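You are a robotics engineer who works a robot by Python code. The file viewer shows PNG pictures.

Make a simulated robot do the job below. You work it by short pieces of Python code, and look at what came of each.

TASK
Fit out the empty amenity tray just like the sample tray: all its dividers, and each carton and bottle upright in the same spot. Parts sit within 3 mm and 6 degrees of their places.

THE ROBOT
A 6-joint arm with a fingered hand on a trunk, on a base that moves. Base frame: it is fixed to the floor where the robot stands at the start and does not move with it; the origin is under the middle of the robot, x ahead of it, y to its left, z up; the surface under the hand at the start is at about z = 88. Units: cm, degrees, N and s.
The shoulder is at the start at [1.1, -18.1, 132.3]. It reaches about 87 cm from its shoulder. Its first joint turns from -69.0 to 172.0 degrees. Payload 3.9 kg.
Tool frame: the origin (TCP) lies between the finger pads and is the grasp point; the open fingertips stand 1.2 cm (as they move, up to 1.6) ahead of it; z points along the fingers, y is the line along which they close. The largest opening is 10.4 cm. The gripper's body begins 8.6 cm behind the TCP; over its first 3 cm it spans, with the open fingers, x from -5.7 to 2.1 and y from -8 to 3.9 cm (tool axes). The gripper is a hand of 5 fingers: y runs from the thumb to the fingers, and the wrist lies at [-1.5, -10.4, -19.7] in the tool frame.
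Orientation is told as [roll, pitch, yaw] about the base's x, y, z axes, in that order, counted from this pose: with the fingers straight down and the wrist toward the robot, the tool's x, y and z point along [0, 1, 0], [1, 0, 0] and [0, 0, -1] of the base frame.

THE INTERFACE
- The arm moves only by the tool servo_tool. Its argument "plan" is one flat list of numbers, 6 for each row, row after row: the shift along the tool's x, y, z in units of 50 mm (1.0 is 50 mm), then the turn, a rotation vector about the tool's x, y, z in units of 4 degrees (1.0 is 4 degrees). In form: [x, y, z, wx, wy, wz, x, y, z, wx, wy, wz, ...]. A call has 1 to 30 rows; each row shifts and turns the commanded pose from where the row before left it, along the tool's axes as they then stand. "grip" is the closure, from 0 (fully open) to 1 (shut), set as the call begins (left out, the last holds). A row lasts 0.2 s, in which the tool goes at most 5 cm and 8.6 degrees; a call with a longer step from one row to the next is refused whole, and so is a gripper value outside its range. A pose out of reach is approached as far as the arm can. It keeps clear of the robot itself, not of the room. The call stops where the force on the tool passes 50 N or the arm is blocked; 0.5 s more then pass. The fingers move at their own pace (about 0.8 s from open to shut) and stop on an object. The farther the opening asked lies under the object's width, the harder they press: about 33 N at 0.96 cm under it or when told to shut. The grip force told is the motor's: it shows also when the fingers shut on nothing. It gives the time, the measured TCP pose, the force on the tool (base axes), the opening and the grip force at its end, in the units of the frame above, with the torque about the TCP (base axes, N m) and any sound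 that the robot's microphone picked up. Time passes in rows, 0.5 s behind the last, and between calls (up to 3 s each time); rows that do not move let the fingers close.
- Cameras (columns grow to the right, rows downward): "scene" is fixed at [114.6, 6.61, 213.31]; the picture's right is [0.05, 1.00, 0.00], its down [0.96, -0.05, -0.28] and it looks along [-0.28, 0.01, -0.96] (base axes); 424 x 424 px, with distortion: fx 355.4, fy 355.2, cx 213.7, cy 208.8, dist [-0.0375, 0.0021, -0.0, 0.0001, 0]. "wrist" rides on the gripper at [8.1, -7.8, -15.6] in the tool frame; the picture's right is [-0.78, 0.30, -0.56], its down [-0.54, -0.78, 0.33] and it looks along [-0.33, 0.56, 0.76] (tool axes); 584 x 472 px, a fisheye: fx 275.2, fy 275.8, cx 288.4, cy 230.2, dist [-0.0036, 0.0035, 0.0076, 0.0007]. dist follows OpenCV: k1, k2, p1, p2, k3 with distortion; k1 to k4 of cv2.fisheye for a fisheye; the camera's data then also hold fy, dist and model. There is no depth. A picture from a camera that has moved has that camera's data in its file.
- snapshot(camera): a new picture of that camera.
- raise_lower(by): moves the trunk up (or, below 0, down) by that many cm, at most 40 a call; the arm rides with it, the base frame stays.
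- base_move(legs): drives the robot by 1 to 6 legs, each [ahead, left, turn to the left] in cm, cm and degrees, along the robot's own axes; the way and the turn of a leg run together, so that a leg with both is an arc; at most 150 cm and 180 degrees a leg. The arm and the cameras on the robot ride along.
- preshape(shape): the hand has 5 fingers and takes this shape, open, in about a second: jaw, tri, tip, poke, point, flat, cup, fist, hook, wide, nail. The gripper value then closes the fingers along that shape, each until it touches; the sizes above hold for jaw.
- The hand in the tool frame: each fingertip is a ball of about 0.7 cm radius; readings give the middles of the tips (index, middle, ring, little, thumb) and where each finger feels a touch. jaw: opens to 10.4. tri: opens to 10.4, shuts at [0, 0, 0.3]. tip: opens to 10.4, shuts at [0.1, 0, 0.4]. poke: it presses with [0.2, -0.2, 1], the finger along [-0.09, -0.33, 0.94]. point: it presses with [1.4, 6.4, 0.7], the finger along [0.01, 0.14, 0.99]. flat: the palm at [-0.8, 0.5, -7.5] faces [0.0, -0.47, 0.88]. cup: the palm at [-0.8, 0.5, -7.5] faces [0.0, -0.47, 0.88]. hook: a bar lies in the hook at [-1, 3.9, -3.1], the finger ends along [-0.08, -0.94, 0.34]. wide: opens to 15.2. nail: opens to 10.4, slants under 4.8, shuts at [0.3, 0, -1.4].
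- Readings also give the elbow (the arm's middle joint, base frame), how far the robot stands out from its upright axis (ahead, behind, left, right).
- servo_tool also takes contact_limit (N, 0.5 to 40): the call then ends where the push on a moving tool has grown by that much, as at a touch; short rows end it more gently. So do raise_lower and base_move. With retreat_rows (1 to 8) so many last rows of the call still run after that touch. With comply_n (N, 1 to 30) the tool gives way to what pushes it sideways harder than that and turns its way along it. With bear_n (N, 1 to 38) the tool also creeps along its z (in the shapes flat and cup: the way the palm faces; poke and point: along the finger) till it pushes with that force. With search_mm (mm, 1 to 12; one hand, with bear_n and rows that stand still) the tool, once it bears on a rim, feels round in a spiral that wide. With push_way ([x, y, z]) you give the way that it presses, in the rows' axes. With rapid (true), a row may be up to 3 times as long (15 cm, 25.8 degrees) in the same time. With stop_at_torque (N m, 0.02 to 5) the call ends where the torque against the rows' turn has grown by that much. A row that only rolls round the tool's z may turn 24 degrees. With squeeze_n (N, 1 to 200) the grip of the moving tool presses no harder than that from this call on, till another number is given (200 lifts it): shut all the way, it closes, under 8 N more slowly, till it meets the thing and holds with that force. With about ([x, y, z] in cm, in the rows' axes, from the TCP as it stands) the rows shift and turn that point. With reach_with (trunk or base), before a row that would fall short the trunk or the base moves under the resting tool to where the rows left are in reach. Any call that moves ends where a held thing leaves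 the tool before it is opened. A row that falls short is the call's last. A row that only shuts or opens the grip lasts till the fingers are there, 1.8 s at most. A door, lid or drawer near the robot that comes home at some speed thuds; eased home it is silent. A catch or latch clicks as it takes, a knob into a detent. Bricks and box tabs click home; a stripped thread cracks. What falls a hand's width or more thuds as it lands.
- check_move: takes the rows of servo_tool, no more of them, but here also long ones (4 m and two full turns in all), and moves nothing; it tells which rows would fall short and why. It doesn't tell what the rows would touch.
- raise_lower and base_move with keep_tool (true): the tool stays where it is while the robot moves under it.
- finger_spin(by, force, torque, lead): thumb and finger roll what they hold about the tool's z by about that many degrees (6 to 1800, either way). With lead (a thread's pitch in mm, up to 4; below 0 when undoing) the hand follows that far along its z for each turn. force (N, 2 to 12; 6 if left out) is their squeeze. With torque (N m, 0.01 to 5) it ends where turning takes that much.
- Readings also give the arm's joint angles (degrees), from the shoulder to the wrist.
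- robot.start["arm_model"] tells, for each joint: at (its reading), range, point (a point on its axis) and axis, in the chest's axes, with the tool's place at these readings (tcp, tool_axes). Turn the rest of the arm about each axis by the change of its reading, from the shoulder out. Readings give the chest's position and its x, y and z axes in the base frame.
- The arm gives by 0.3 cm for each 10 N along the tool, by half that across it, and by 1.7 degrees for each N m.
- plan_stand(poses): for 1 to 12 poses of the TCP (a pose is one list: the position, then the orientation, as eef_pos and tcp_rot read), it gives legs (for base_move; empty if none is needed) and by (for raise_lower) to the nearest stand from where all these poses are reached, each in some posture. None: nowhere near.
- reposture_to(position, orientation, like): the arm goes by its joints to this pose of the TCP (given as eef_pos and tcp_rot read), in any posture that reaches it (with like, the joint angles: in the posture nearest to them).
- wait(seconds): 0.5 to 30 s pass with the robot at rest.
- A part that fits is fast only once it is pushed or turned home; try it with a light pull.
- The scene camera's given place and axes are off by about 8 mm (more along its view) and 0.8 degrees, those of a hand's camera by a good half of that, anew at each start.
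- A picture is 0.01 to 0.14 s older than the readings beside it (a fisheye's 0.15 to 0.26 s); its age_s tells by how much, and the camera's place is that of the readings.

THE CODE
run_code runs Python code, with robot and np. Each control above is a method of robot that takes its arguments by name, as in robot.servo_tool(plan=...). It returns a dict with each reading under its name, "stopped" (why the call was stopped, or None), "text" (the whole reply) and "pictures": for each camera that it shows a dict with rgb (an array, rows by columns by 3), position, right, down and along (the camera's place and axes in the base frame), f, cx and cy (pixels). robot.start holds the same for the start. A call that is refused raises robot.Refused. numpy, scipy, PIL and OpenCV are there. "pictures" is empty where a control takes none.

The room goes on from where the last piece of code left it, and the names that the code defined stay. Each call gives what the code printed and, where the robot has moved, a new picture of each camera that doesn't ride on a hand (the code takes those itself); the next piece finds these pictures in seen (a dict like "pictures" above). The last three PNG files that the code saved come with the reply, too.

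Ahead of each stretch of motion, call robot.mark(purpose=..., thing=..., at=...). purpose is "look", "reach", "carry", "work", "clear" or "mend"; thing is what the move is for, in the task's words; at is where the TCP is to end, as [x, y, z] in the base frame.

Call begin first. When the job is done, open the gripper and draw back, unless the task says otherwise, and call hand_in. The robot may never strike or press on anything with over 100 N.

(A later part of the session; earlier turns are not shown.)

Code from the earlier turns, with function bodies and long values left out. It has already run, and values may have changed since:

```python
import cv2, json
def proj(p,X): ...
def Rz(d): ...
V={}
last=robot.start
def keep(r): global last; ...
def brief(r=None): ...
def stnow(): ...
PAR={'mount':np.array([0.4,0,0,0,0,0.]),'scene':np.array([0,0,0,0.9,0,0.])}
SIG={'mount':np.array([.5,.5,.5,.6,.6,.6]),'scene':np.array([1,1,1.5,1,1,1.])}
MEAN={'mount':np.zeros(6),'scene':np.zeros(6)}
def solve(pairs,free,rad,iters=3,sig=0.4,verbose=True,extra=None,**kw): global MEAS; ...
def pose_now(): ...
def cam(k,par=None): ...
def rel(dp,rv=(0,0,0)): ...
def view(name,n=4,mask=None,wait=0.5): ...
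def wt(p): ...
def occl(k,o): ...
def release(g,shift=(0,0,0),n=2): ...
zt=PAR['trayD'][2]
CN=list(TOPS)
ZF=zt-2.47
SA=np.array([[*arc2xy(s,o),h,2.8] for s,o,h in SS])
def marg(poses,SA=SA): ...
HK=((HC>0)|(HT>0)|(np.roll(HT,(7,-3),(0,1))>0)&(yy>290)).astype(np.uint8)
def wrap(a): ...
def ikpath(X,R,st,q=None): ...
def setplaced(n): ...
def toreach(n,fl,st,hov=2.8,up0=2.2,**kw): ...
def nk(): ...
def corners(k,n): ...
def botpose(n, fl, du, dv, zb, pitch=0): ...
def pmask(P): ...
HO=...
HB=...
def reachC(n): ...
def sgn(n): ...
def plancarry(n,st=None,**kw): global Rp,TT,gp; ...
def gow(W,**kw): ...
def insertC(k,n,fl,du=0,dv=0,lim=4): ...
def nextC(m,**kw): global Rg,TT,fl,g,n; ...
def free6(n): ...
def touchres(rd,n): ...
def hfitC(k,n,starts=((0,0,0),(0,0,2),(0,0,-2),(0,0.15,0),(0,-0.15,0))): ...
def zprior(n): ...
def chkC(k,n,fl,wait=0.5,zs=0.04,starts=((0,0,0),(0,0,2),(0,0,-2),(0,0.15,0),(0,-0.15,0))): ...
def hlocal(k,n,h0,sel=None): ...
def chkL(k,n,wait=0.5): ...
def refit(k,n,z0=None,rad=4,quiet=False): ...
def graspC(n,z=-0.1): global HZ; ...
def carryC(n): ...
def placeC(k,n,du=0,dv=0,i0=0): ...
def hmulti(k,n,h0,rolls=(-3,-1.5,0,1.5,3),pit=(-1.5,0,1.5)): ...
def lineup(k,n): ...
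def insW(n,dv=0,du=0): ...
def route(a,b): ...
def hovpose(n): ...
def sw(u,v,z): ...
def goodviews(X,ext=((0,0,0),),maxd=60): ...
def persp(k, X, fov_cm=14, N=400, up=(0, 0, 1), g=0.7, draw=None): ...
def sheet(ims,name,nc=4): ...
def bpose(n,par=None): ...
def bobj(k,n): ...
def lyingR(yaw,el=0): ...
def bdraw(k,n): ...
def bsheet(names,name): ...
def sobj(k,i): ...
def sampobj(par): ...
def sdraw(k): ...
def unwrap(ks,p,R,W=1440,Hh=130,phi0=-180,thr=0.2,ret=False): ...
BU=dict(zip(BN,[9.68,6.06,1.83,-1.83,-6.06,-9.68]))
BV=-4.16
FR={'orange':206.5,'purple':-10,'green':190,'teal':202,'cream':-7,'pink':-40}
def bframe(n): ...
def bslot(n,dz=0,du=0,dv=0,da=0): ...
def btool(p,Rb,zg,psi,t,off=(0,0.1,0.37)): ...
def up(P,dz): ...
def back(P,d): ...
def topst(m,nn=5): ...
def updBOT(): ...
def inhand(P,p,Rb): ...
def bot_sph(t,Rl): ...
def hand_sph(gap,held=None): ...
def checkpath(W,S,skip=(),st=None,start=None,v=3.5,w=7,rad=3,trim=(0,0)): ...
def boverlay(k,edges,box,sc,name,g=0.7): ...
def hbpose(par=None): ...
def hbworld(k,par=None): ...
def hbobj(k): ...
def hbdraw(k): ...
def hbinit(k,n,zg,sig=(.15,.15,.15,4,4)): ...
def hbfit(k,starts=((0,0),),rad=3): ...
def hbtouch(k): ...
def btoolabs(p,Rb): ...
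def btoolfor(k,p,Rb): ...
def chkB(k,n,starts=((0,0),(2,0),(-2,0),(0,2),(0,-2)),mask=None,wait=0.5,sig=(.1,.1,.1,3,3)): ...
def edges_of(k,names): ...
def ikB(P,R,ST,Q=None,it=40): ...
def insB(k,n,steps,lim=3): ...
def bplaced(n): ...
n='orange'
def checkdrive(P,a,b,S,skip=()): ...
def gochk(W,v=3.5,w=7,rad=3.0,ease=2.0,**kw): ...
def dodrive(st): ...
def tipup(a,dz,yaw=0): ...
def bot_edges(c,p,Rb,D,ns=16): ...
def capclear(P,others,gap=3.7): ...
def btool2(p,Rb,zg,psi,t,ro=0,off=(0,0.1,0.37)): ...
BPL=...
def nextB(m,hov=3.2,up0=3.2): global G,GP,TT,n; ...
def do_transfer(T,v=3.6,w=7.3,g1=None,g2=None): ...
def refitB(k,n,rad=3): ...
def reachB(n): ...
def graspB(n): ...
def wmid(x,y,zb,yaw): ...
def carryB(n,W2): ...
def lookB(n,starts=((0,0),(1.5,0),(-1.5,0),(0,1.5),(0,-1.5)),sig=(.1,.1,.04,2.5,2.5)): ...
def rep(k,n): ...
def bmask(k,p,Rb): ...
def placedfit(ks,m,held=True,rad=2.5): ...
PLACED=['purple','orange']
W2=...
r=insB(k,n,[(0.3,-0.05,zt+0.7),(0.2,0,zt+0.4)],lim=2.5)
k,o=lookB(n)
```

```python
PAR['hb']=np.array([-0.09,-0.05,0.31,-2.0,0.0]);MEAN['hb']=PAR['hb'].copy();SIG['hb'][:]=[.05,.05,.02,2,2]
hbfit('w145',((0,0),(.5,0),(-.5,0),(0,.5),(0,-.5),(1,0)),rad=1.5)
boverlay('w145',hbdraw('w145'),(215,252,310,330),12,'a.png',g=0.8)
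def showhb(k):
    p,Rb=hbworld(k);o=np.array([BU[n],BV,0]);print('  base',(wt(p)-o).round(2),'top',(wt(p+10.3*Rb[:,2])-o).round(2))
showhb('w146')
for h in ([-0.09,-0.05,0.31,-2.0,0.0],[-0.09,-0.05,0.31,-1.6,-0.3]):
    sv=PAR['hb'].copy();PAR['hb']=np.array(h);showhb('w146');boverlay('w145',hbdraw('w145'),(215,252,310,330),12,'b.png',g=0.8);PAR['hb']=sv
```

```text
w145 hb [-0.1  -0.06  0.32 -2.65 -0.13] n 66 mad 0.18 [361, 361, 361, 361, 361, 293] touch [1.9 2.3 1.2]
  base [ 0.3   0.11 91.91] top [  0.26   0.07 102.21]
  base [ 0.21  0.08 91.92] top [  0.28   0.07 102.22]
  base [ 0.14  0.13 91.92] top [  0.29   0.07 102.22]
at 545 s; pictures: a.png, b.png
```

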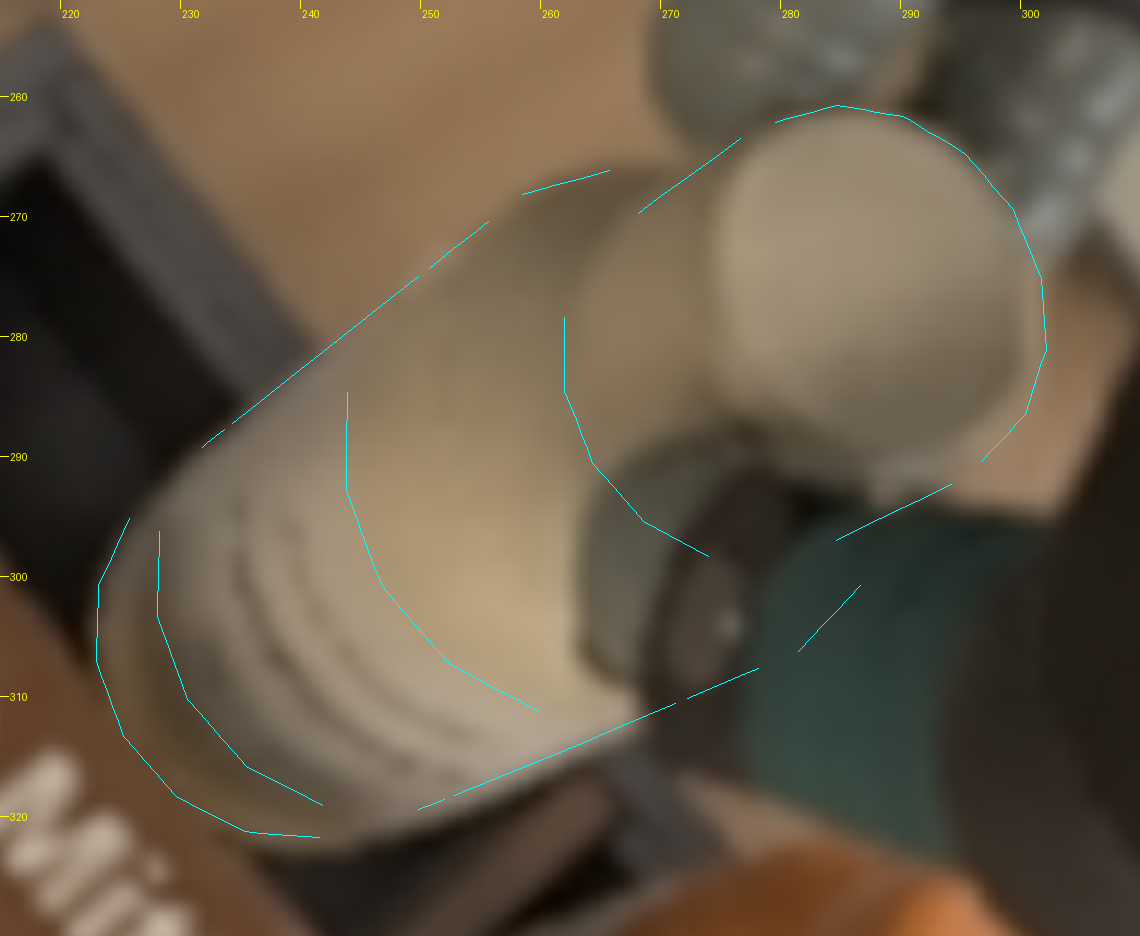

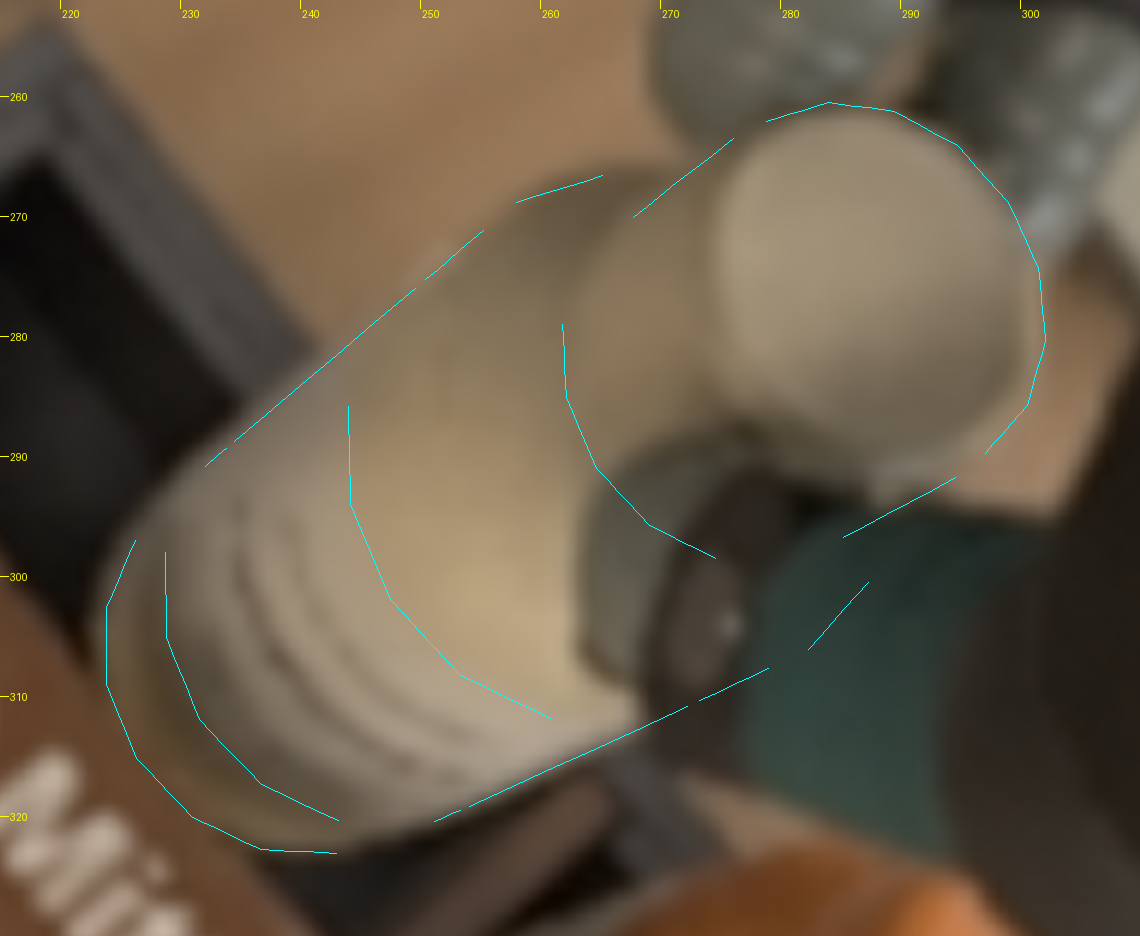

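```python
PAR['hb']=np.array([-0.09,-0.05,0.31,-2.0,-0.3]);showhb('w146');k='w146'
r=insB(k,n,[(0.15,0,zt+0.2),(0.15,0,zt-0.1),(0.1,0,zt-0.5),(0.03,0,zt-1.2),(-0.03,0,ZF+0.6),(-0.05,0,ZF+0.12),(-0.05,0,ZF-0.1)],lim=2.5)
print(r['stopped'])
k,o=lookB(n,starts=((0,0),),sig=(.03,.03,.02,.5,.5))
```

```text
base [ 0.21  0.13 91.92] top [  0.28   0.07 102.22]
t 547.4 pos [90.74, 10.98, 98.82] rot [6.6, -3.6, -50.9] F [0.3, -0.6, 0.8] M [0.01, -0.03, -0.02] gap 1.64 gf 12.0 q [-2.3, 52.4, 0.0, 120.5, 93.7, -90.4, -55.5] base [131.66, 10.87, -138.8] STOP stopped in row 7: the force on the tool changed by as much as was asked; the commanded pose now lies on the row's line, as far along as the tool got
   margin 20 off [-0.15  0.07  0.15]
stopped in row 7: the force on the tool changed by as much as was asked; the commanded pose now lies on the row's line, as far along as the tool got
w147 hb [-0.06 -0.05  0.32 -3.2   0.11] n 63 mad 0.40 [290] touch [1.3 1.1 0.7]
  view [ 0.12 -0.08  0.03 -0.01  0.08  0.05] 333 mad 0.25 F [0.35, 0.02, 0.86]
  base [ 0.26 -0.07 89.12] top [ 0.02 -0.01 99.42] tilt about u,v / yaw [-0.3 -1.3  0.2]
at 548 s; pictures: scene, a.png
```

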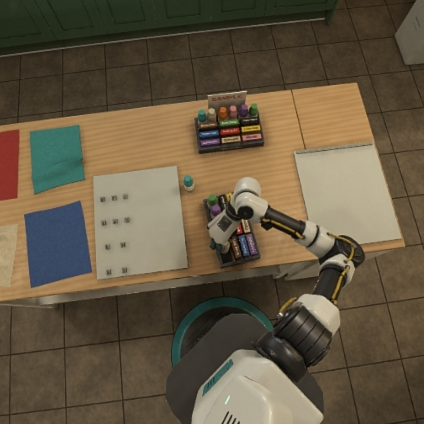

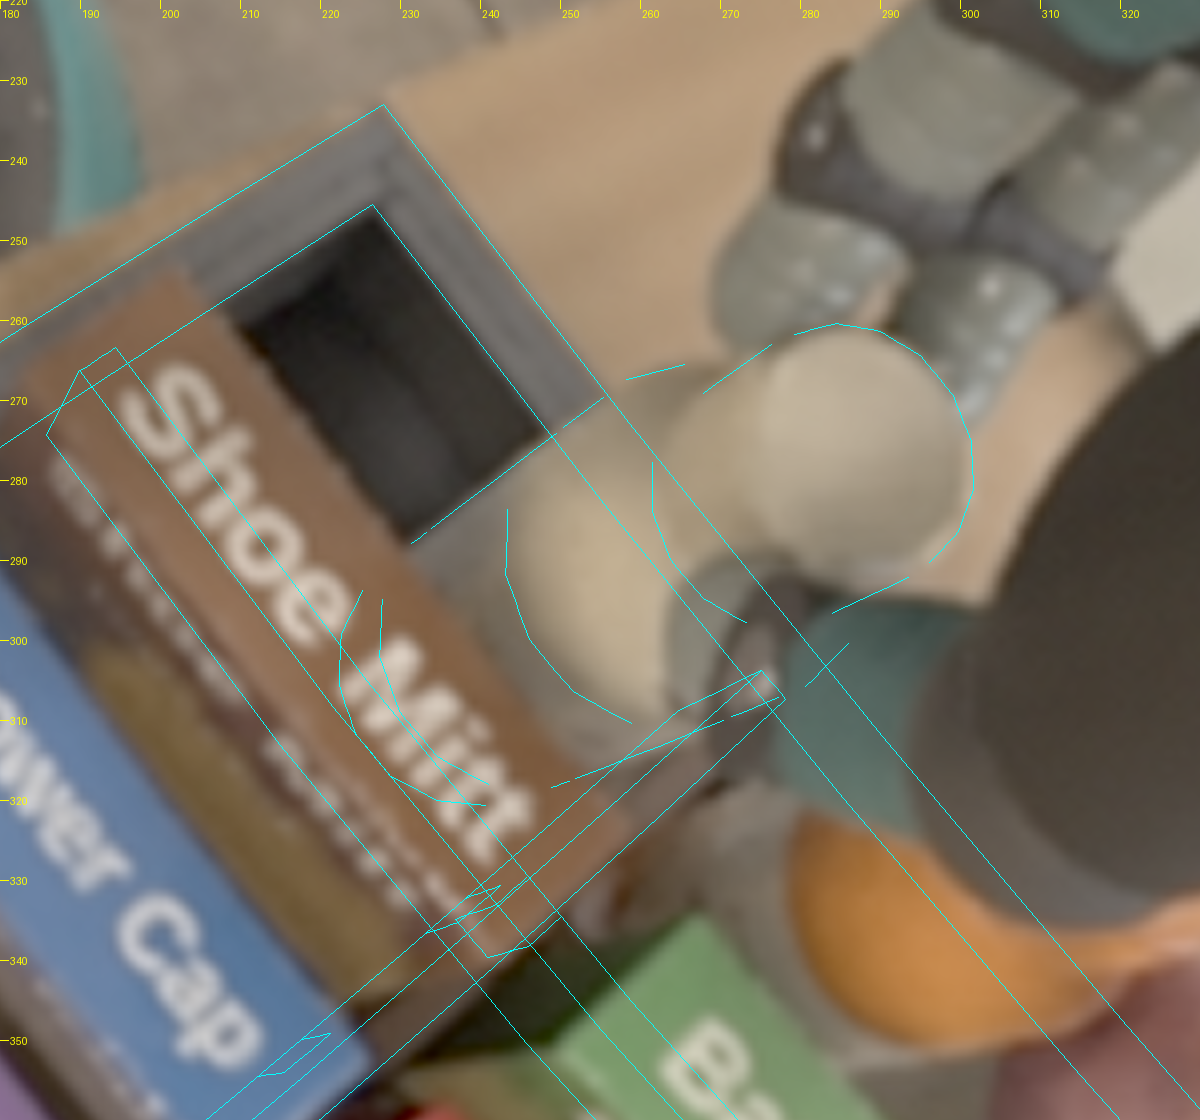

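```python
robot.mark(purpose='clear',thing='cream bottle',at=[float(x) for x in pose_now()[0]+[0,0,3.2]])
release(0.62);bplaced(n);PLACED.append(n)
k=nk();view(k,mask=HO)
placedfit([k],'cream');updBOT()
boverlay(k,bdraw(k,'cream')+bdraw(k,'orange')+edges_of(k,['tray']),(180,220,330,360),7,'a.png',g=0.55)
print(BPL['teal'],FR['teal'])
```

```text
t 549.5 pos [90.7, 10.98, 98.8] rot [6.6, -3.6, -50.9] F [0.1, -0.9, 0.8] M [-0.02, -0.02, 0.01] gap 4.13 gf 0.1 q [-2.2, 52.4, 0.0, 120.4, 93.7, -90.5, -55.5] base [131.66, 10.87, -138.8]  
   touch None
   cream [ 0.13 -0.06 89.04] tilt [-0.  -0.3] n 42 mad 1.15
((9.45, 15, 0, 0), [134.3, -33, 184, 2.8], [134.3, -33, 184, 2.8]) 202
at 550 s; pictures: scene, a.png
```

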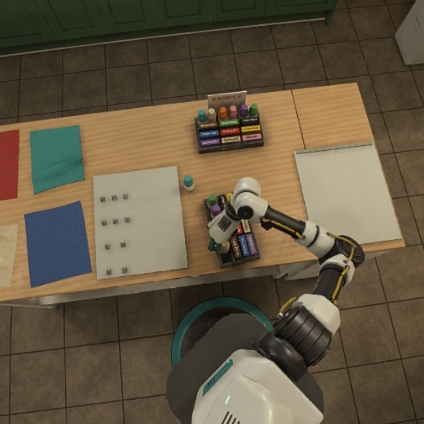

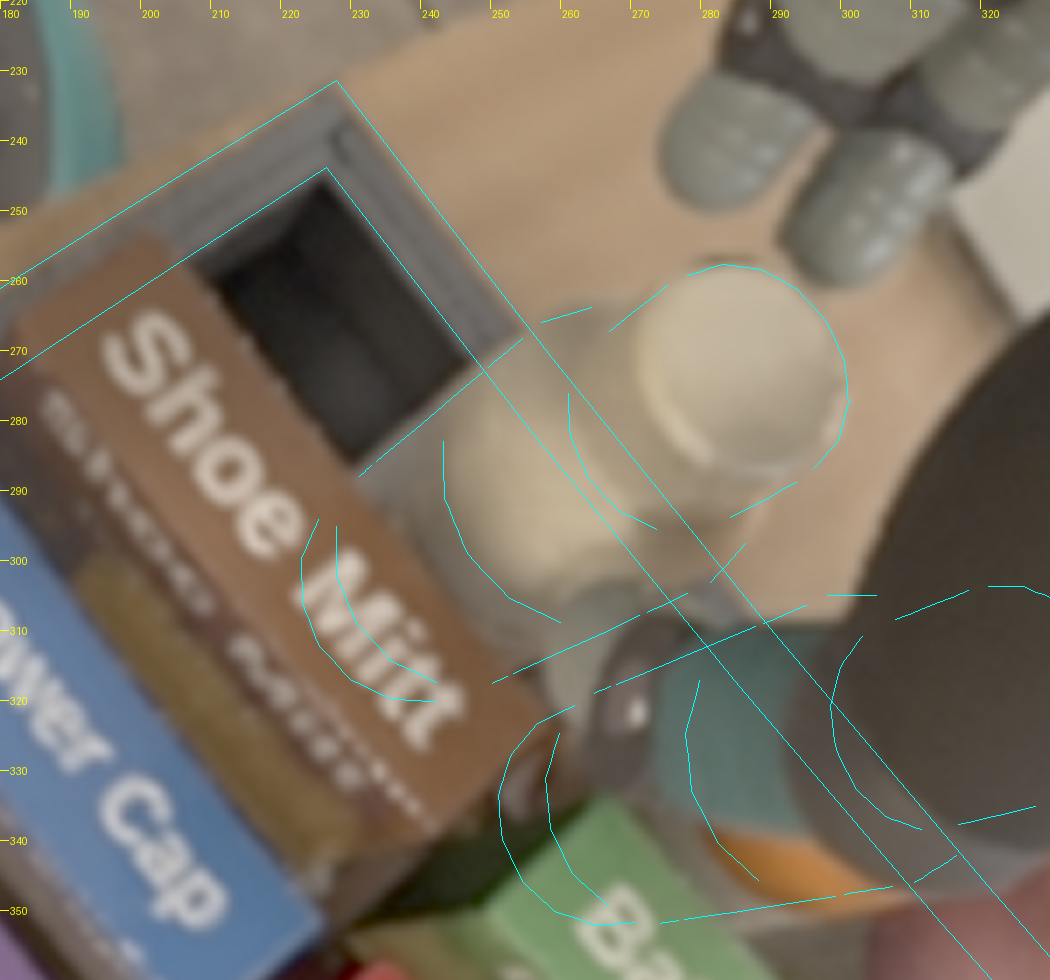

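```python
def vcorr(k,objs=('tray',)):
    c=cam(k);m=np.zeros((472,584),np.uint8);an=np.arange(16)*np.pi/8
    for b_ in PLACED:
        p2,R2=bpose(b_);P=np.concatenate([p2+[0,0,z]+r_*np.c_[np.cos(an),np.sin(an),0*an] for z,r_ in((0,1.75),(7.7,1.75),(10.3,1.2))]);cv2.fillConvexPoly(m,cv2.convexHull(np.round(proj(c,P)).astype(np.int32)),1)
    V[k]['occ']=(cv2.dilate(m,np.ones((5,5),np.uint8))>0)|HK|HO
    for m_ in CN: V[k]['occ']|=occl(k,m_)
    SIG['v_'+k][:]=[.15,.15,.1,.1,.1,.3]
    res=solve([(k,o) for o in objs],['v_'+k],2,iters=3,step=3,endm=1.5,verbose=False);r=res[k,'tray'];print('  view',PAR['v_'+k].round(2),len(r),'mad %.2f'%np.median(np.abs(r)))
vcorr(k)
PAR['b_cream'][:3]=bslot('cream',du=0.2)[0]
placedfit([k],'cream',rad=1.5);placedfit([k],'cream',rad=1.2)
boverlay(k,bdraw(k,'cream')+edges_of(k,['tray']),(210,225,310,325),11,'a.png',g=0.8)
for kk,ms in (('w141',('pink','orange')),('w134',('green',))):
    vcorr(kk)
    for m in ms: placedfit([kk],m,rad=2)
```

```text
  view [ 0.05 -0.07  0.02  0.    0.02 -0.01] 346 mad 0.27
   cream [ 0.27  0.02 89.06] tilt [ 0.1 -0.1] n 31 mad 0.27
   cream [ 0.27  0.01 89.05] tilt [ 0.  -0.1] n 30 mad 0.27
  view [-0.06  0.02 -0.09 -0.03 -0.06  0.12] 417 mad 0.22
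   pink [ 0.2   0.02 89.04] tilt [-0.2 -0. ] n 38 mad 0.30
   orange [-0.05 -0.09 89.04] tilt [-0.1 -0.2] n 43 mad 0.25
  view [ 0.23 -0.   -0.02  0.    0.   -0.  ] 308 mad 0.29
   green [-0.11 -0.12 89.05] tilt [0.1 0.1] n 45 mad 0.36
at 550 s; pictures: a.png
```

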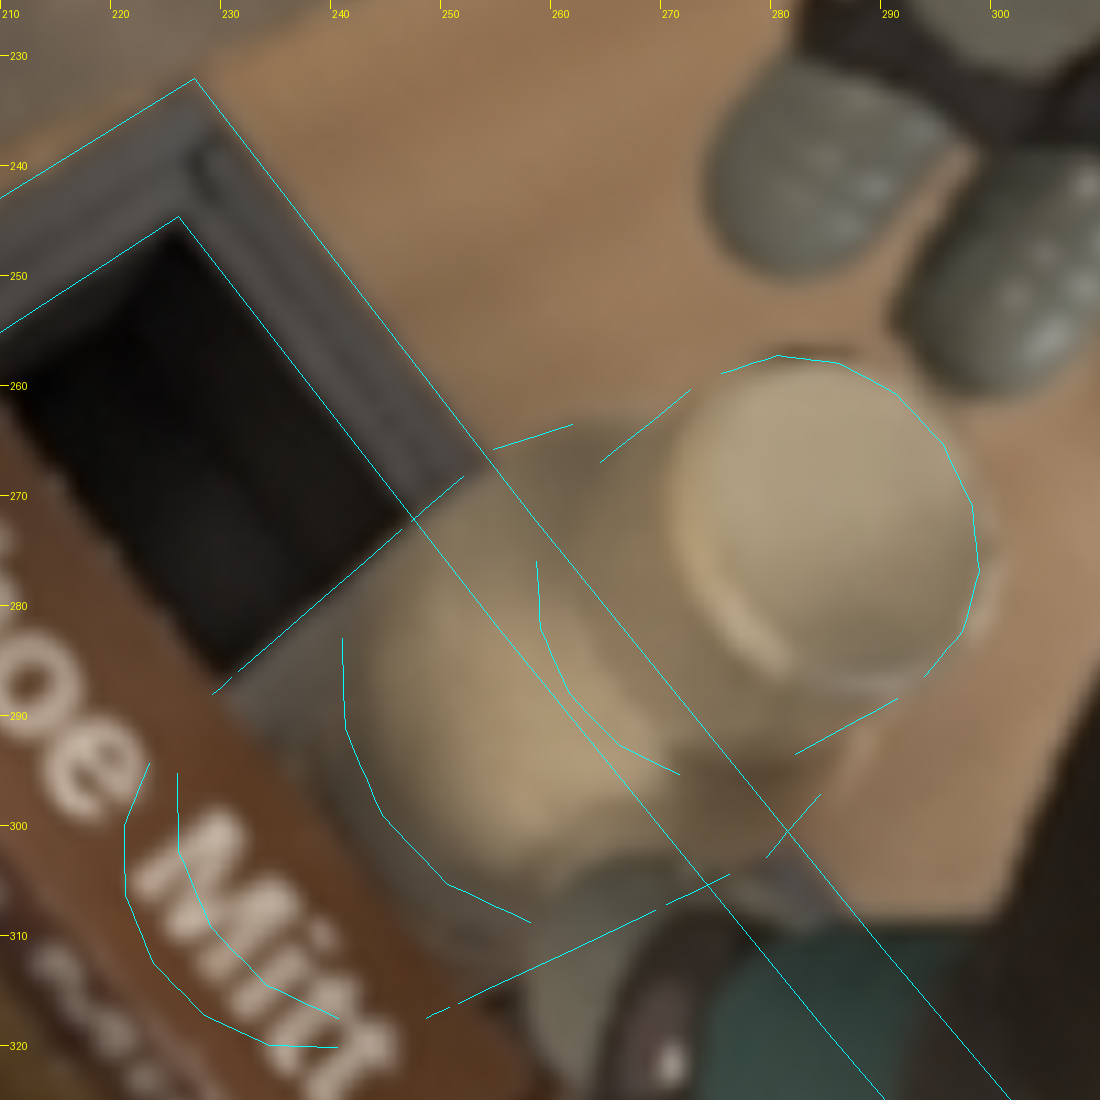

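```python
PAR['b_cream'][:3]=bslot('cream',du=0.25,dv=0.0)[0];PAR['b_cream'][3:]=0;updBOT()
robot.mark(purpose='mend',thing='cream bottle',at=[float(x) for x in btool2(*bslot(n),*BPL[n][0])[0]])
c=cam(k);p,Rb=bframe(n);t=c['R'].T@(p+9.45*Rb[:,2]-c['tcp']);print('axis point in tool',t.round(2))
d=t-np.array([-0.04,0.0,0.35]);d[2]=0;print(d)
rows=np.zeros((2,6));rows[0,:3]=d/5
keep(robot.servo_tool(plan=[float(x) for x in rows.ravel()],grip=1.0,squeeze_n=12));brief()
k=nk();view(k,mask=HB,wait=1.0);vcorr(k);hbinit(k,n,9.45,sig=(.1,.1,.03,.4,.4));print(PAR['hb']);hbfit(k,((0,0),),rad=2);showhb(k)
boverlay(k,hbdraw(k)+edges_of(k,['tray']),(210,225,310,325),11,'a.png',g=0.8)
```

```text
axis point in tool [0.19 0.09 0.39]
[0.23 0.09 0.  ]
t 550.9 pos [91.0, 10.96, 98.89] rot [6.6, -3.6, -50.9] F [0.1, 0.3, -0.2] M [0.01, 0.01, -0.01] gap 2.66 gf 0.1 q [-2.8, 53.0, 0.0, 121.0, 94.0, -89.7, -55.3] base [131.66, 10.87, -138.8]  
  view [-0.01  0.   -0.01  0.02  0.01  0.02] 330 mad 0.26
[-0.05 -0.    0.35  0.    0.  ]
w149 hb [-0.15 -0.01  0.34 -0.41  0.48] n 59 mad 0.54 [242] touch [-0.3  0.2  1.7]
  base [ 0.23 -0.11 89.05] top [ 0.15 -0.03 99.35]
at 552 s; pictures: scene, a.png
```

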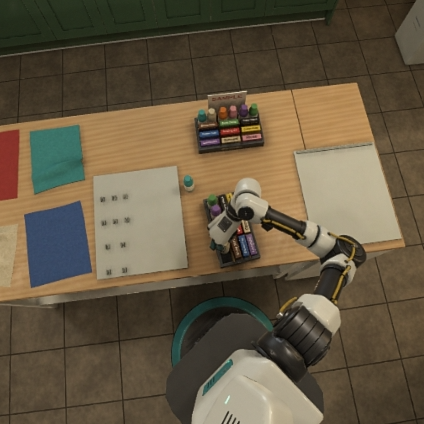

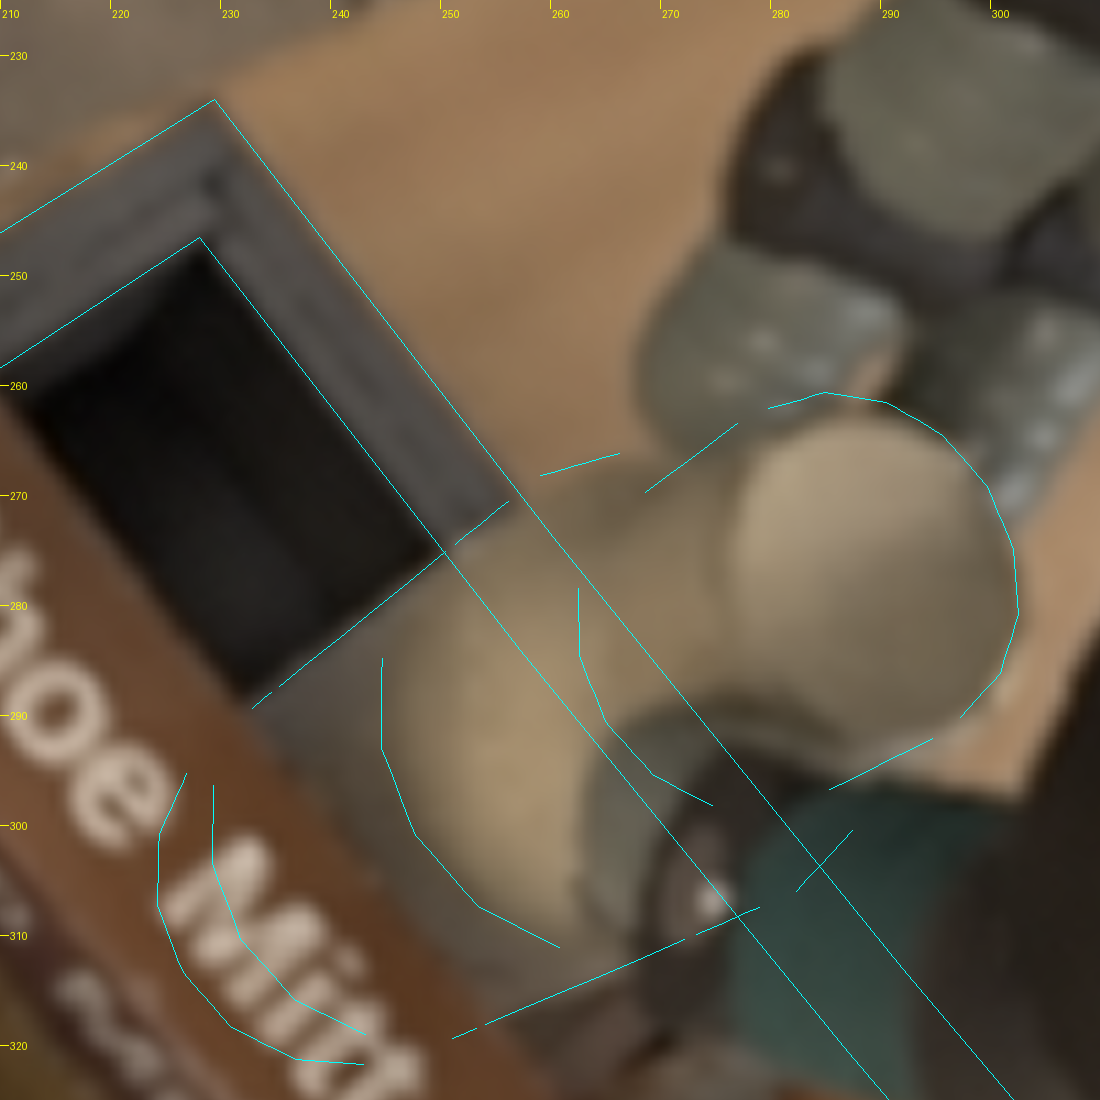

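```python
k=nk();view(k,mask=HB);print(last['finger_gap'],last['grasp_force'],last['touch'],last.get('mean force'));vcorr(k)
MEAN['hb']=PAR['hb'].copy();SIG['hb'][:]=[.08,.08,.02,.7,.7];hbfit(k,((0,0),),rad=2);showhb(k)
boverlay(k,hbdraw(k)+edges_of(k,['tray']),(210,225,310,325),11,'a.png',g=0.8)
```

```text
1.54 12.5 [[0.46, 0.82, 0.38], [-0.68, 0.98, 0.38], None, None, [0.06, -1.45, 0.32]] [0.13, 0.08, -0.26]
  view [ 0.04 -0.01  0.02  0.01  0.03  0.03] 338 mad 0.29
w150 hb [-0.2  -0.07  0.34 -1.38  1.64] n 64 mad 0.48 [310] touch [0.1 0.7 3.8]
  base [ 0.36 -0.31 89.08] top [ 0.11 -0.01 99.38]
at 552 s; pictures: scene, a.png
```

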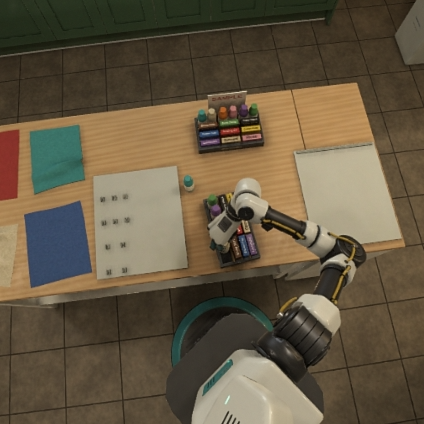

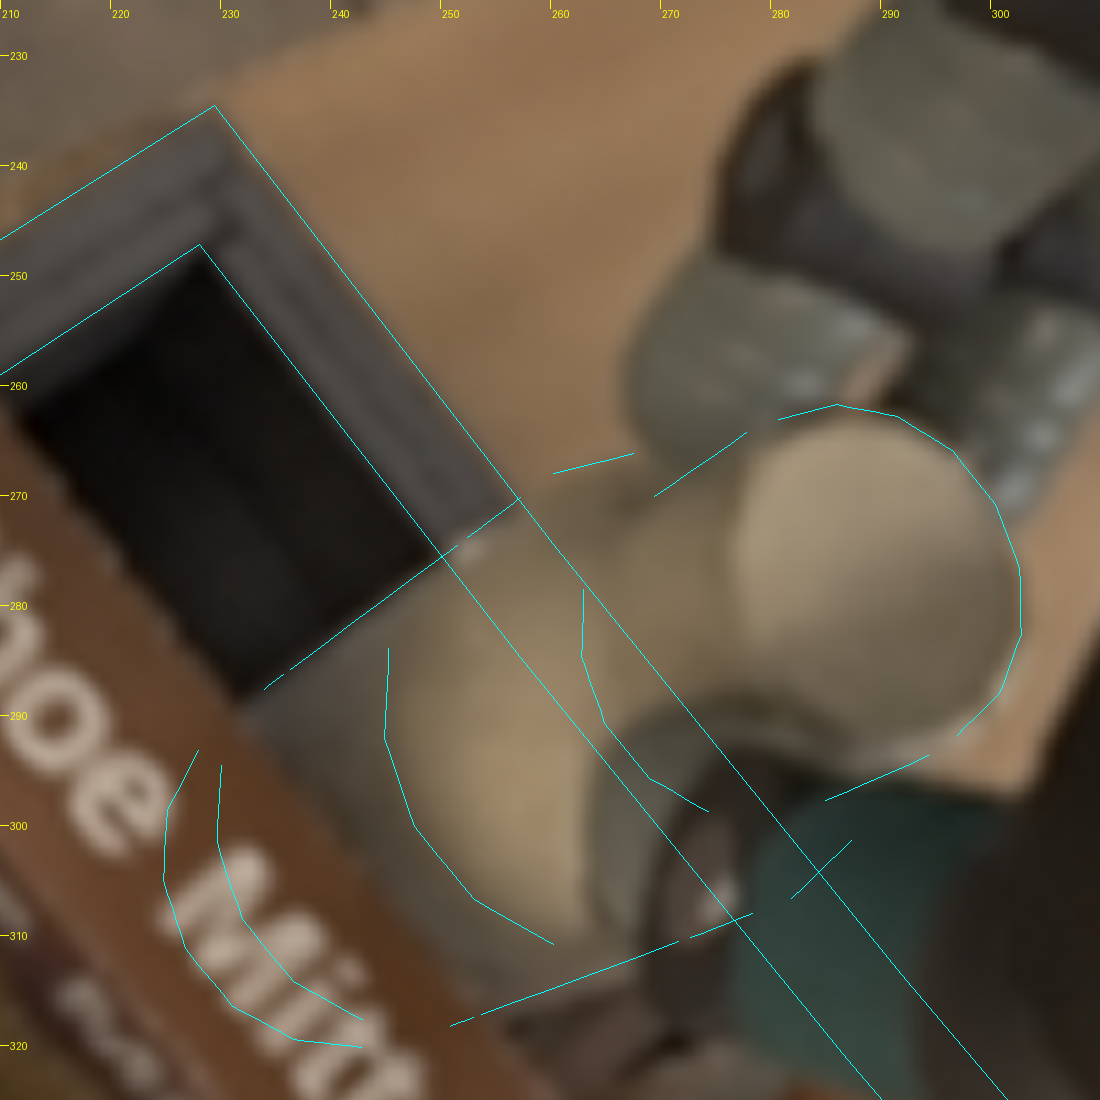

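```python
c=cam(k);du=Rz(PAR['tray'][2])@[-0.33,0,0]
W=[rel(c['R'].T@d_,[0,0,0]) for d_ in (np.array([0,0,0.35]),du+[0,0,0.35],du+[0,0,0.1],du+[0,0,-0.1])]
r=gow(W,contact_limit=2.5)
k=nk();view(k,mask=HB);print(last['finger_gap'],last['grasp_force'],last.get('mean force'));vcorr(k)
MEAN['hb']=PAR['hb'].copy();SIG['hb'][:]=[.08,.08,.02,.7,.7];hbfit(k,((0,0),),rad=2);showhb(k)
boverlay(k,hbdraw(k)+edges_of(k,['tray']),(210,225,310,325),11,'a.png',g=0.8)
```

```text
t 554.1 pos [90.69, 10.99, 98.89] rot [6.6, -3.6, -50.9] F [-0.7, 0.0, 1.5] M [-0.03, 0.03, 0.0] gap 1.52 gf 11.6 q [-2.2, 52.6, 0.0, 120.3, 93.9, -90.4, -55.6] base [131.66, 10.87, -138.8] STOP stopped in row 4: the force on the tool changed by as much as was asked; the commanded pose now lies on the row's line, as far along as the tool got
   margin 23 off [-0.02  0.12  0.12]
1.52 11.7 [0.33, 0.19, 1.07]
  view [ 0.   -0.04 -0.01  0.02  0.01  0.01] 340 mad 0.24
w151 hb [-0.28 -0.07  0.34 -1.75  1.93] n 65 mad 0.38 [289] touch [1.1 0.2 1.4]
  base [ 0.01 -0.34 89.05] top [-0.3   0.01 99.34]
at 555 s; pictures: scene, a.png
```

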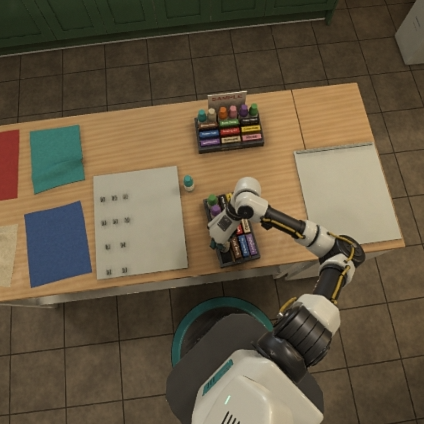

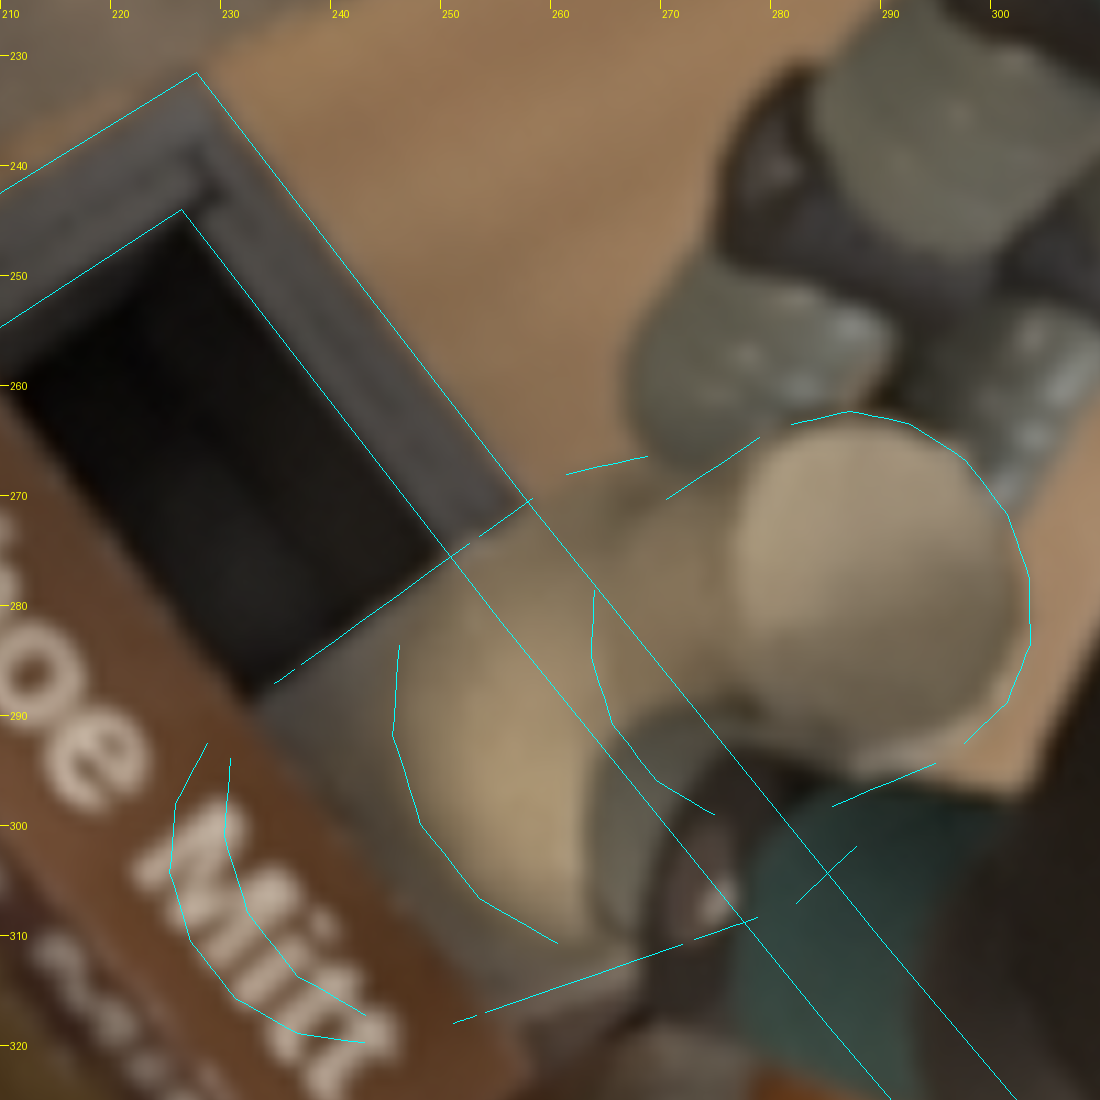

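```python
robot.mark(purpose='clear',thing='cream bottle',at=[float(x) for x in pose_now()[0]+[0,0,3.2]])
release(0.62);bplaced(n)
k=nk();view(k,mask=HO);vcorr(k)
placedfit([k],'cream',rad=2);placedfit([k],'cream',rad=1.2);updBOT()
boverlay(k,bdraw(k,'cream')+edges_of(k,['tray']),(210,225,310,325),11,'a.png',g=0.8)
# stands for the teal bottle
st=stnow()
for psi,t,ro in [(15,0,0),(10,0,0),(0,0,0),(20,0,0),(15,8,-4),(15,8,4),(0,8,-4),(345,0,0),(180,8,-4),(195,8,-4),(165,8,-4),(195,0,0)]:
    Gc=btool2(*bframe('teal'),9.45,psi,t,ro);Pc=btool2(*bslot('teal'),9.45,psi,t,ro)
    mp=marg([Gc,(Gc[0]+[0,0,4],Gc[1])]);mq=marg([Pc,(Pc[0]+[0,0,4],Pc[1])]);m=np.minimum(mp,mq)
    d=np.linalg.norm(SA[:,:2]-st[:2],axis=1)+0.5*np.abs(wrap(SA[:,2]-st[2]));ii=np.where(m>11)[0]
    print(psi,t,ro,'cap',round(capclear(Pc,['cream','orange'],2.4),2),'here',[int(ikpath(np.array([X[0],X[0]+[0,0,4]]),np.array([X[1]]*2),st)[1].min()) for X in (Gc,Pc)],[(SA[i,:3].round().astype(int).tolist(),int(m[i])) for i in ii[np.argsort(d[ii])[:3]]],topst(m,1))
```

```text
t 556.3 pos [90.69, 10.98, 98.85] rot [6.6, -3.6, -50.9] F [0.2, 0.9, 0.6] M [0.0, -0.01, 0.0] gap 3.88 gf 0.1 q [-2.2, 52.5, 0.0, 120.3, 93.8, -90.4, -55.7] base [131.66, 10.87, -138.8]  
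   touch None
  view [ 0.   -0.03 -0.02  0.01 -0.   -0.01] 346 mad 0.26
   cream [-0.03 -0.25 89.04] tilt [-0.1 -0.2] n 40 mad 0.56
   cream [-0.06 -0.27 89.06] tilt [ 0.1 -0.2] n 32 mad 0.45
15 0 0 cap 0.82 here [28, -99] [([134, -33, 184], 12)] [([134, -33, 184], 12)]
10 0 0 cap 1.01 here [26, -99] [([134, -29, 190], 11)] [([134, -29, 190], 11)]
0 0 0 cap 1.38 here [23, -99] [] [([134, -29, 172], 8)]
20 0 0 cap 0.64 here [29, -99] [] [([134, -29, 184], 9)]
15 8 -4 cap 0.85 here [31, -99] [([133, -21, 184], 11), ([134, -25, 184], 11), ([134, -29, 184], 13)] [([134, -29, 184], 13)]
15 8 4 cap 0.81 here [28, -99] [] [([134, -25, 184], 8)]
0 8 -4 cap 1.4 here [25, -99] [] [([134, -25, 178], 10)]
345 0 0 cap 1.69 here [20, -99] [] [([135, -37, 190], 6)]
180 8 -4 cap 1.41 here [-99, -99] [] [([137, -61, 160], -99)]
195 8 -4 cap 1.65 here [-99, -50] [] [([137, -61, 160], -99)]
165 8 -4 cap 0.86 here [-99, -99] [] [([137, -61, 160], -99)]
195 0 0 cap 1.69 here [-99, -99] [] [([137, -61, 160], -99)]
at 557 s; pictures: scene, a.png
```

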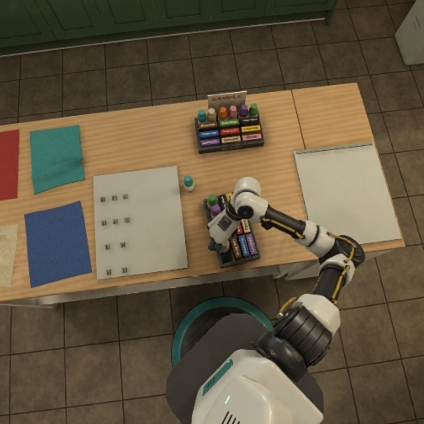

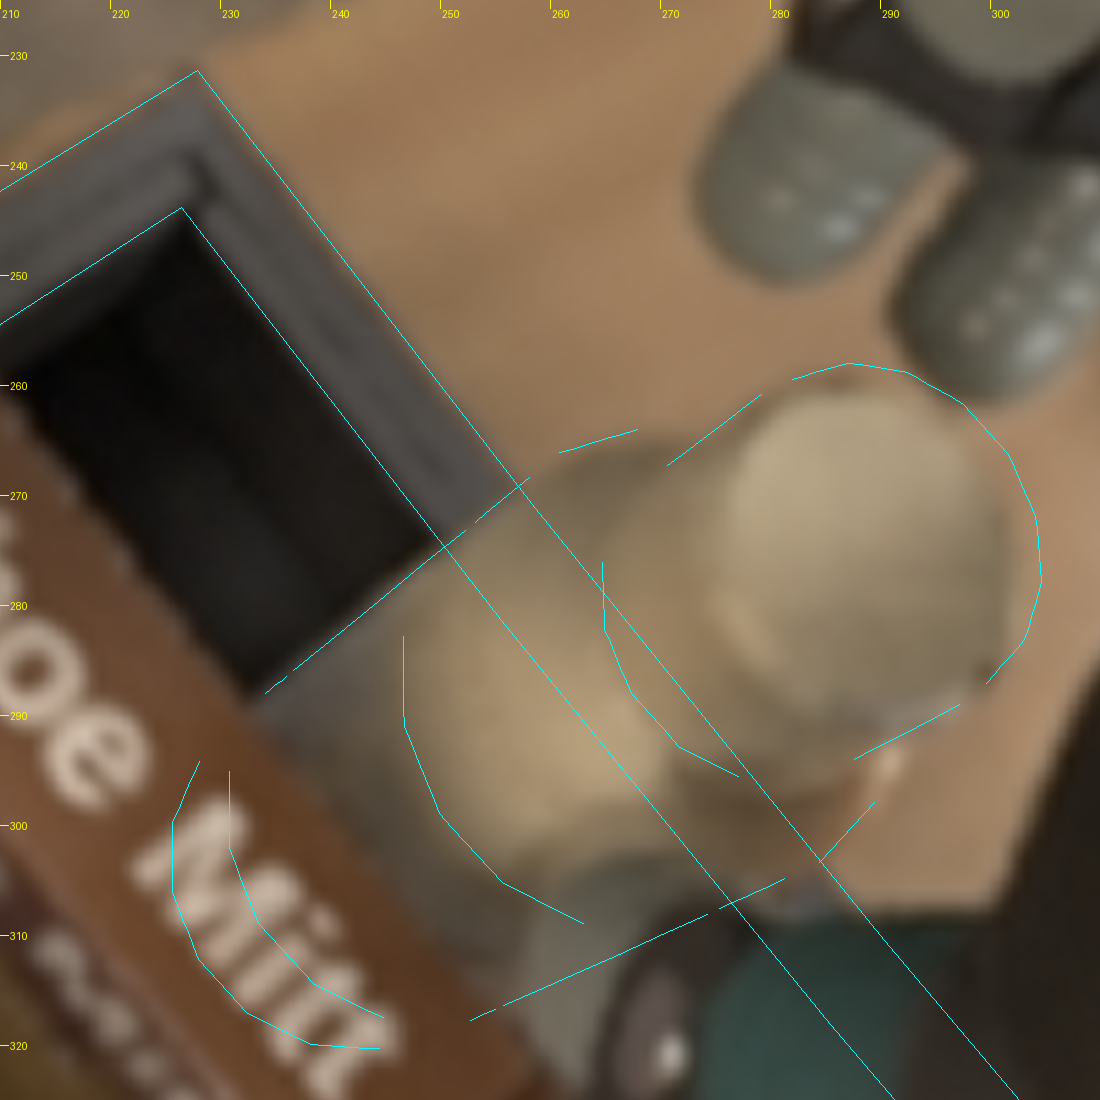

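```python
PAR['b_cream'][:3]=bslot('cream',du=-0.05,dv=-0.08)[0];PAR['b_cream'][3:]=0;updBOT()
for psi,t,ro in [(15,0,0),(10,0,0),(0,0,0),(10,8,-4),(5,8,-4),(0,8,-4),(10,8,0),(5,12,0),(10,-6,0),(5,-6,-4),(5,0,-6)]:
    Gc=btool2(*bframe('teal'),9.45,psi,t,ro);Pc=btool2(*bslot('teal'),9.45,psi,t,ro)
    m=marg([Pc,(Pc[0]+[0,0,4],Pc[1])])
    d=np.linalg.norm(SA[:,:2]-st[:2],axis=1)+0.5*np.abs(wrap(SA[:,2]-st[2]));ii=np.where(m>14)[0]
    print(psi,t,ro,'cap',round(capclear(Pc,['cream','orange'],2.4),2),'pick',int(ikpath(np.array([Gc[0],Gc[0]+[0,0,4]]),np.array([Gc[1]]*2),st)[1].min()),[(SA[i,:3].round().astype(int).tolist(),int(m[i])) for i in ii[np.argsort(d[ii])[:3]]],topst(m,2))
```

```text
15 0 0 cap 0.82 pick 28 [([155, -11, 190], 16), ([155, -15, 190], 17), ([155, -19, 196], 14)] [([136, -57, 172], 38), ([140, -53, 172], 37)]
10 0 0 cap 1.01 pick 26 [([154, -7, 190], 14), ([155, -11, 190], 14), ([155, -11, 184], 14)] [([136, -57, 172], 37), ([140, -53, 172], 36)]
0 0 0 cap 1.38 pick 23 [([155, -11, 184], 15), ([155, -15, 184], 16), ([156, -31, 208], 14)] [([136, -57, 178], 33), ([136, -57, 172], 32)]
10 8 -4 cap 1.03 pick 29 [([154, -7, 196], 14), ([155, -11, 196], 15), ([155, -11, 190], 14)] [([140, -53, 172], 41), ([145, -48, 172], 40)]
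5 8 -4 cap 1.21 pick 27 [([155, -11, 190], 14), ([155, -15, 196], 14), ([155, -15, 190], 19)] [([140, -53, 172], 39), ([145, -48, 172], 39)]
0 8 -4 cap 1.4 pick 25 [([155, -11, 190], 15), ([155, -15, 190], 17), ([156, -27, 208], 14)] [([136, -57, 172], 40), ([140, -53, 172], 37)]
10 8 0 cap 1.02 pick 30 [([155, -11, 190], 16), ([155, -15, 196], 14), ([156, -23, 208], 18)] [([136, -53, 160], 40), ([140, -53, 172], 39)]
5 12 0 cap 1.21 pick 30 [([154, -7, 196], 14), ([155, -11, 190], 15), ([155, -15, 196], 14)] [([136, -53, 160], 40), ([140, -53, 172], 39)]
10 -6 0 cap 1.01 pick 23 [([155, -11, 184], 16), ([155, -15, 184], 18), ([155, -19, 190], 15)] [([136, -57, 178], 33), ([136, -53, 166], 33)]
5 -6 -4 cap 1.18 pick 20 [([155, -11, 184], 15), ([155, -15, 190], 14), ([155, -15, 184], 18)] [([136, -57, 178], 34), ([136, -53, 166], 34)]
5 0 -6 cap 1.19 pick 22 [([155, -11, 190], 16), ([155, -15, 190], 16), ([148, -20, 184], 14)] [([136, -57, 172], 39), ([140, -53, 172], 37)]
at 557 s; pictures: none, as the robot has not moved
```

```python
gp=(9.45,12,8,-4)
Gc=btool2(*bframe('teal'),*gp);Pc=btool2(*bslot('teal'),*gp)
m=marg([Pc,(Pc[0]+[0,0,4],Pc[1])]);ii=np.where((m>12)&(SA[:,0]<142))[0];d=np.linalg.norm(SA[:,:2]-st[:2],axis=1)+0.5*np.abs(wrap(SA[:,2]-st[2]))
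print([(SA[i,:3].round().astype(int).tolist(),int(m[i])) for i in ii[np.argsort(d[ii])[:14]]])
tl=Gc[1].T@(bframe('teal')[0]-Gc[0]);Sx=hand_sph(2.4,bot_sph(tl,Gc[1].T@bframe('teal')[1]))
for b in ([134.3,-33,184],[134.6,-37,184],[134.6,-37,190],[134.3,-33,178]):
    b=np.r_[b,st[3]];Pe=checkdrive((Gc[0]+[0,0,4.8],Gc[1]),st,b,Sx,('b_teal',));print(b,Pe[0].round(1),ikpath(np.array([Pc[0],Pc[0]+[0,0,4]]),np.array([Pc[1]]*2),b)[1].round(0))
```

```text
[([137, -21, 184], 12), ([138, -25, 184], 12), ([138, -29, 190], 15), ([134, -25, 178], 14), ([138, -25, 178], 15), ([134, -29, 184], 13), ([138, -29, 184], 13), ([134, -29, 178], 14), ([138, -29, 178], 17), ([134, -33, 184], 19), ([138, -33, 184], 18), ([134, -29, 172], 17), ([138, -29, 172], 14), ([134, -33, 178], 17)]
   legs [[15.0, 42.0, -37.0]] table 31.9
   clear [(4.1, 'tray', 13, 28), (4.6, 'table', 1, 23), (5.3, 'b_green', 13, 17)]
[134.3  -33.   184.     2.78] [ 76.2  -3.1 102.7] [24. 19.]
   legs [[16.0, 46.0, -37.0]] table 31.9
   clear [(4.6, 'table', 1, 23), (5.2, 'tray', 6, 27), (6.3, 'b_green', 4, 10)]
[134.6  -37.   184.     2.78] [ 76.5  -7.1 102.7] [ 21. -99.]
   legs [[18.0, 45.0, -31.0]] table 31.9
   clear [(4.6, 'table', 1, 23), (6.1, 'tray', 0, 26), (6.7, 'b_green', 0, 10)]
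[134.6  -37.   190.     2.78] [ 73.7 -13.4 102.7] [-99. -99.]
   legs [[13.0, 43.0, -43.0]] table 31.9
   clear [(1.3, 'b_green', 15, 17), (1.4, 'tray', 14, 28), (2.0, 'b_purple', 21, 17)]
[134.3  -33.   178.     2.78] [ 79.6   2.8 102.7] [24. 17.]
at 557 s; pictures: none, as the robot has not moved
```

```python
stT=np.array([134.6,-31.5,182.5,st[3]])
for e in ([0,0,0],[1,0,0],[-1,0,0],[0,1,0],[0,-1,0],[0,0,1],[0,0,-1]):
    print(ikpath(np.array([Pc[0],Pc[0]+[0,0,4.2]]),np.array([Pc[1]]*2),stT+np.r_[e,0])[1].round(0),end=' ')
BPL['teal']=(gp,list(st),list(stT))
nextB('teal')
ok=reachB(n);print(ok)
k=list(V.keys())[-1];unwrap([k],*bframe(n),phi0=0,thr=0.1).save('b.png')
```

```text
[22. 15.] [22. 15.] [22. 15.] [21. 14.] [23. 17.] [22. 16.] [22. 15.]    transfer z,t,fw,margin,clear,rows (104, 0.5, 0, 19, 1.7, 0, 17) legs []
[(array([ 90.7,  11. , 102.5]), array([  7.,  -4., -51.])), (array([ 79. ,   5.2, 104. ]), array([  0.,   0., -99.])), (array([ 67.3,  -0.5, 102.5]), array([   8.,   -4., -147.])), (array([ 67.3,  -0.5, 101.1]), array([   8.,   -4., -147.]))]
t 561.4 pos [67.25, -0.42, 101.1] rot [8.0, -3.9, -146.6] F [0.7, 0.3, 0.0] M [0.01, 0.0, -0.05] gap 4.22 gf 0.1 q [22.5, 21.4, 0.0, 97.0, 21.9, -77.3, 13.0] base [131.66, 10.87, -138.8]  
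   rows 17 margin 19 off [-0.07  0.05  0.01] [-0.16 -0.02 -0.04]
   teal [67.26 -0.56 88.1   0.    0.07] d [ 0.01 -0.01  0.02 -0.21  0.09] n 72 mad 0.37
True
at 562 s; pictures: scene, a.png, b.png
```

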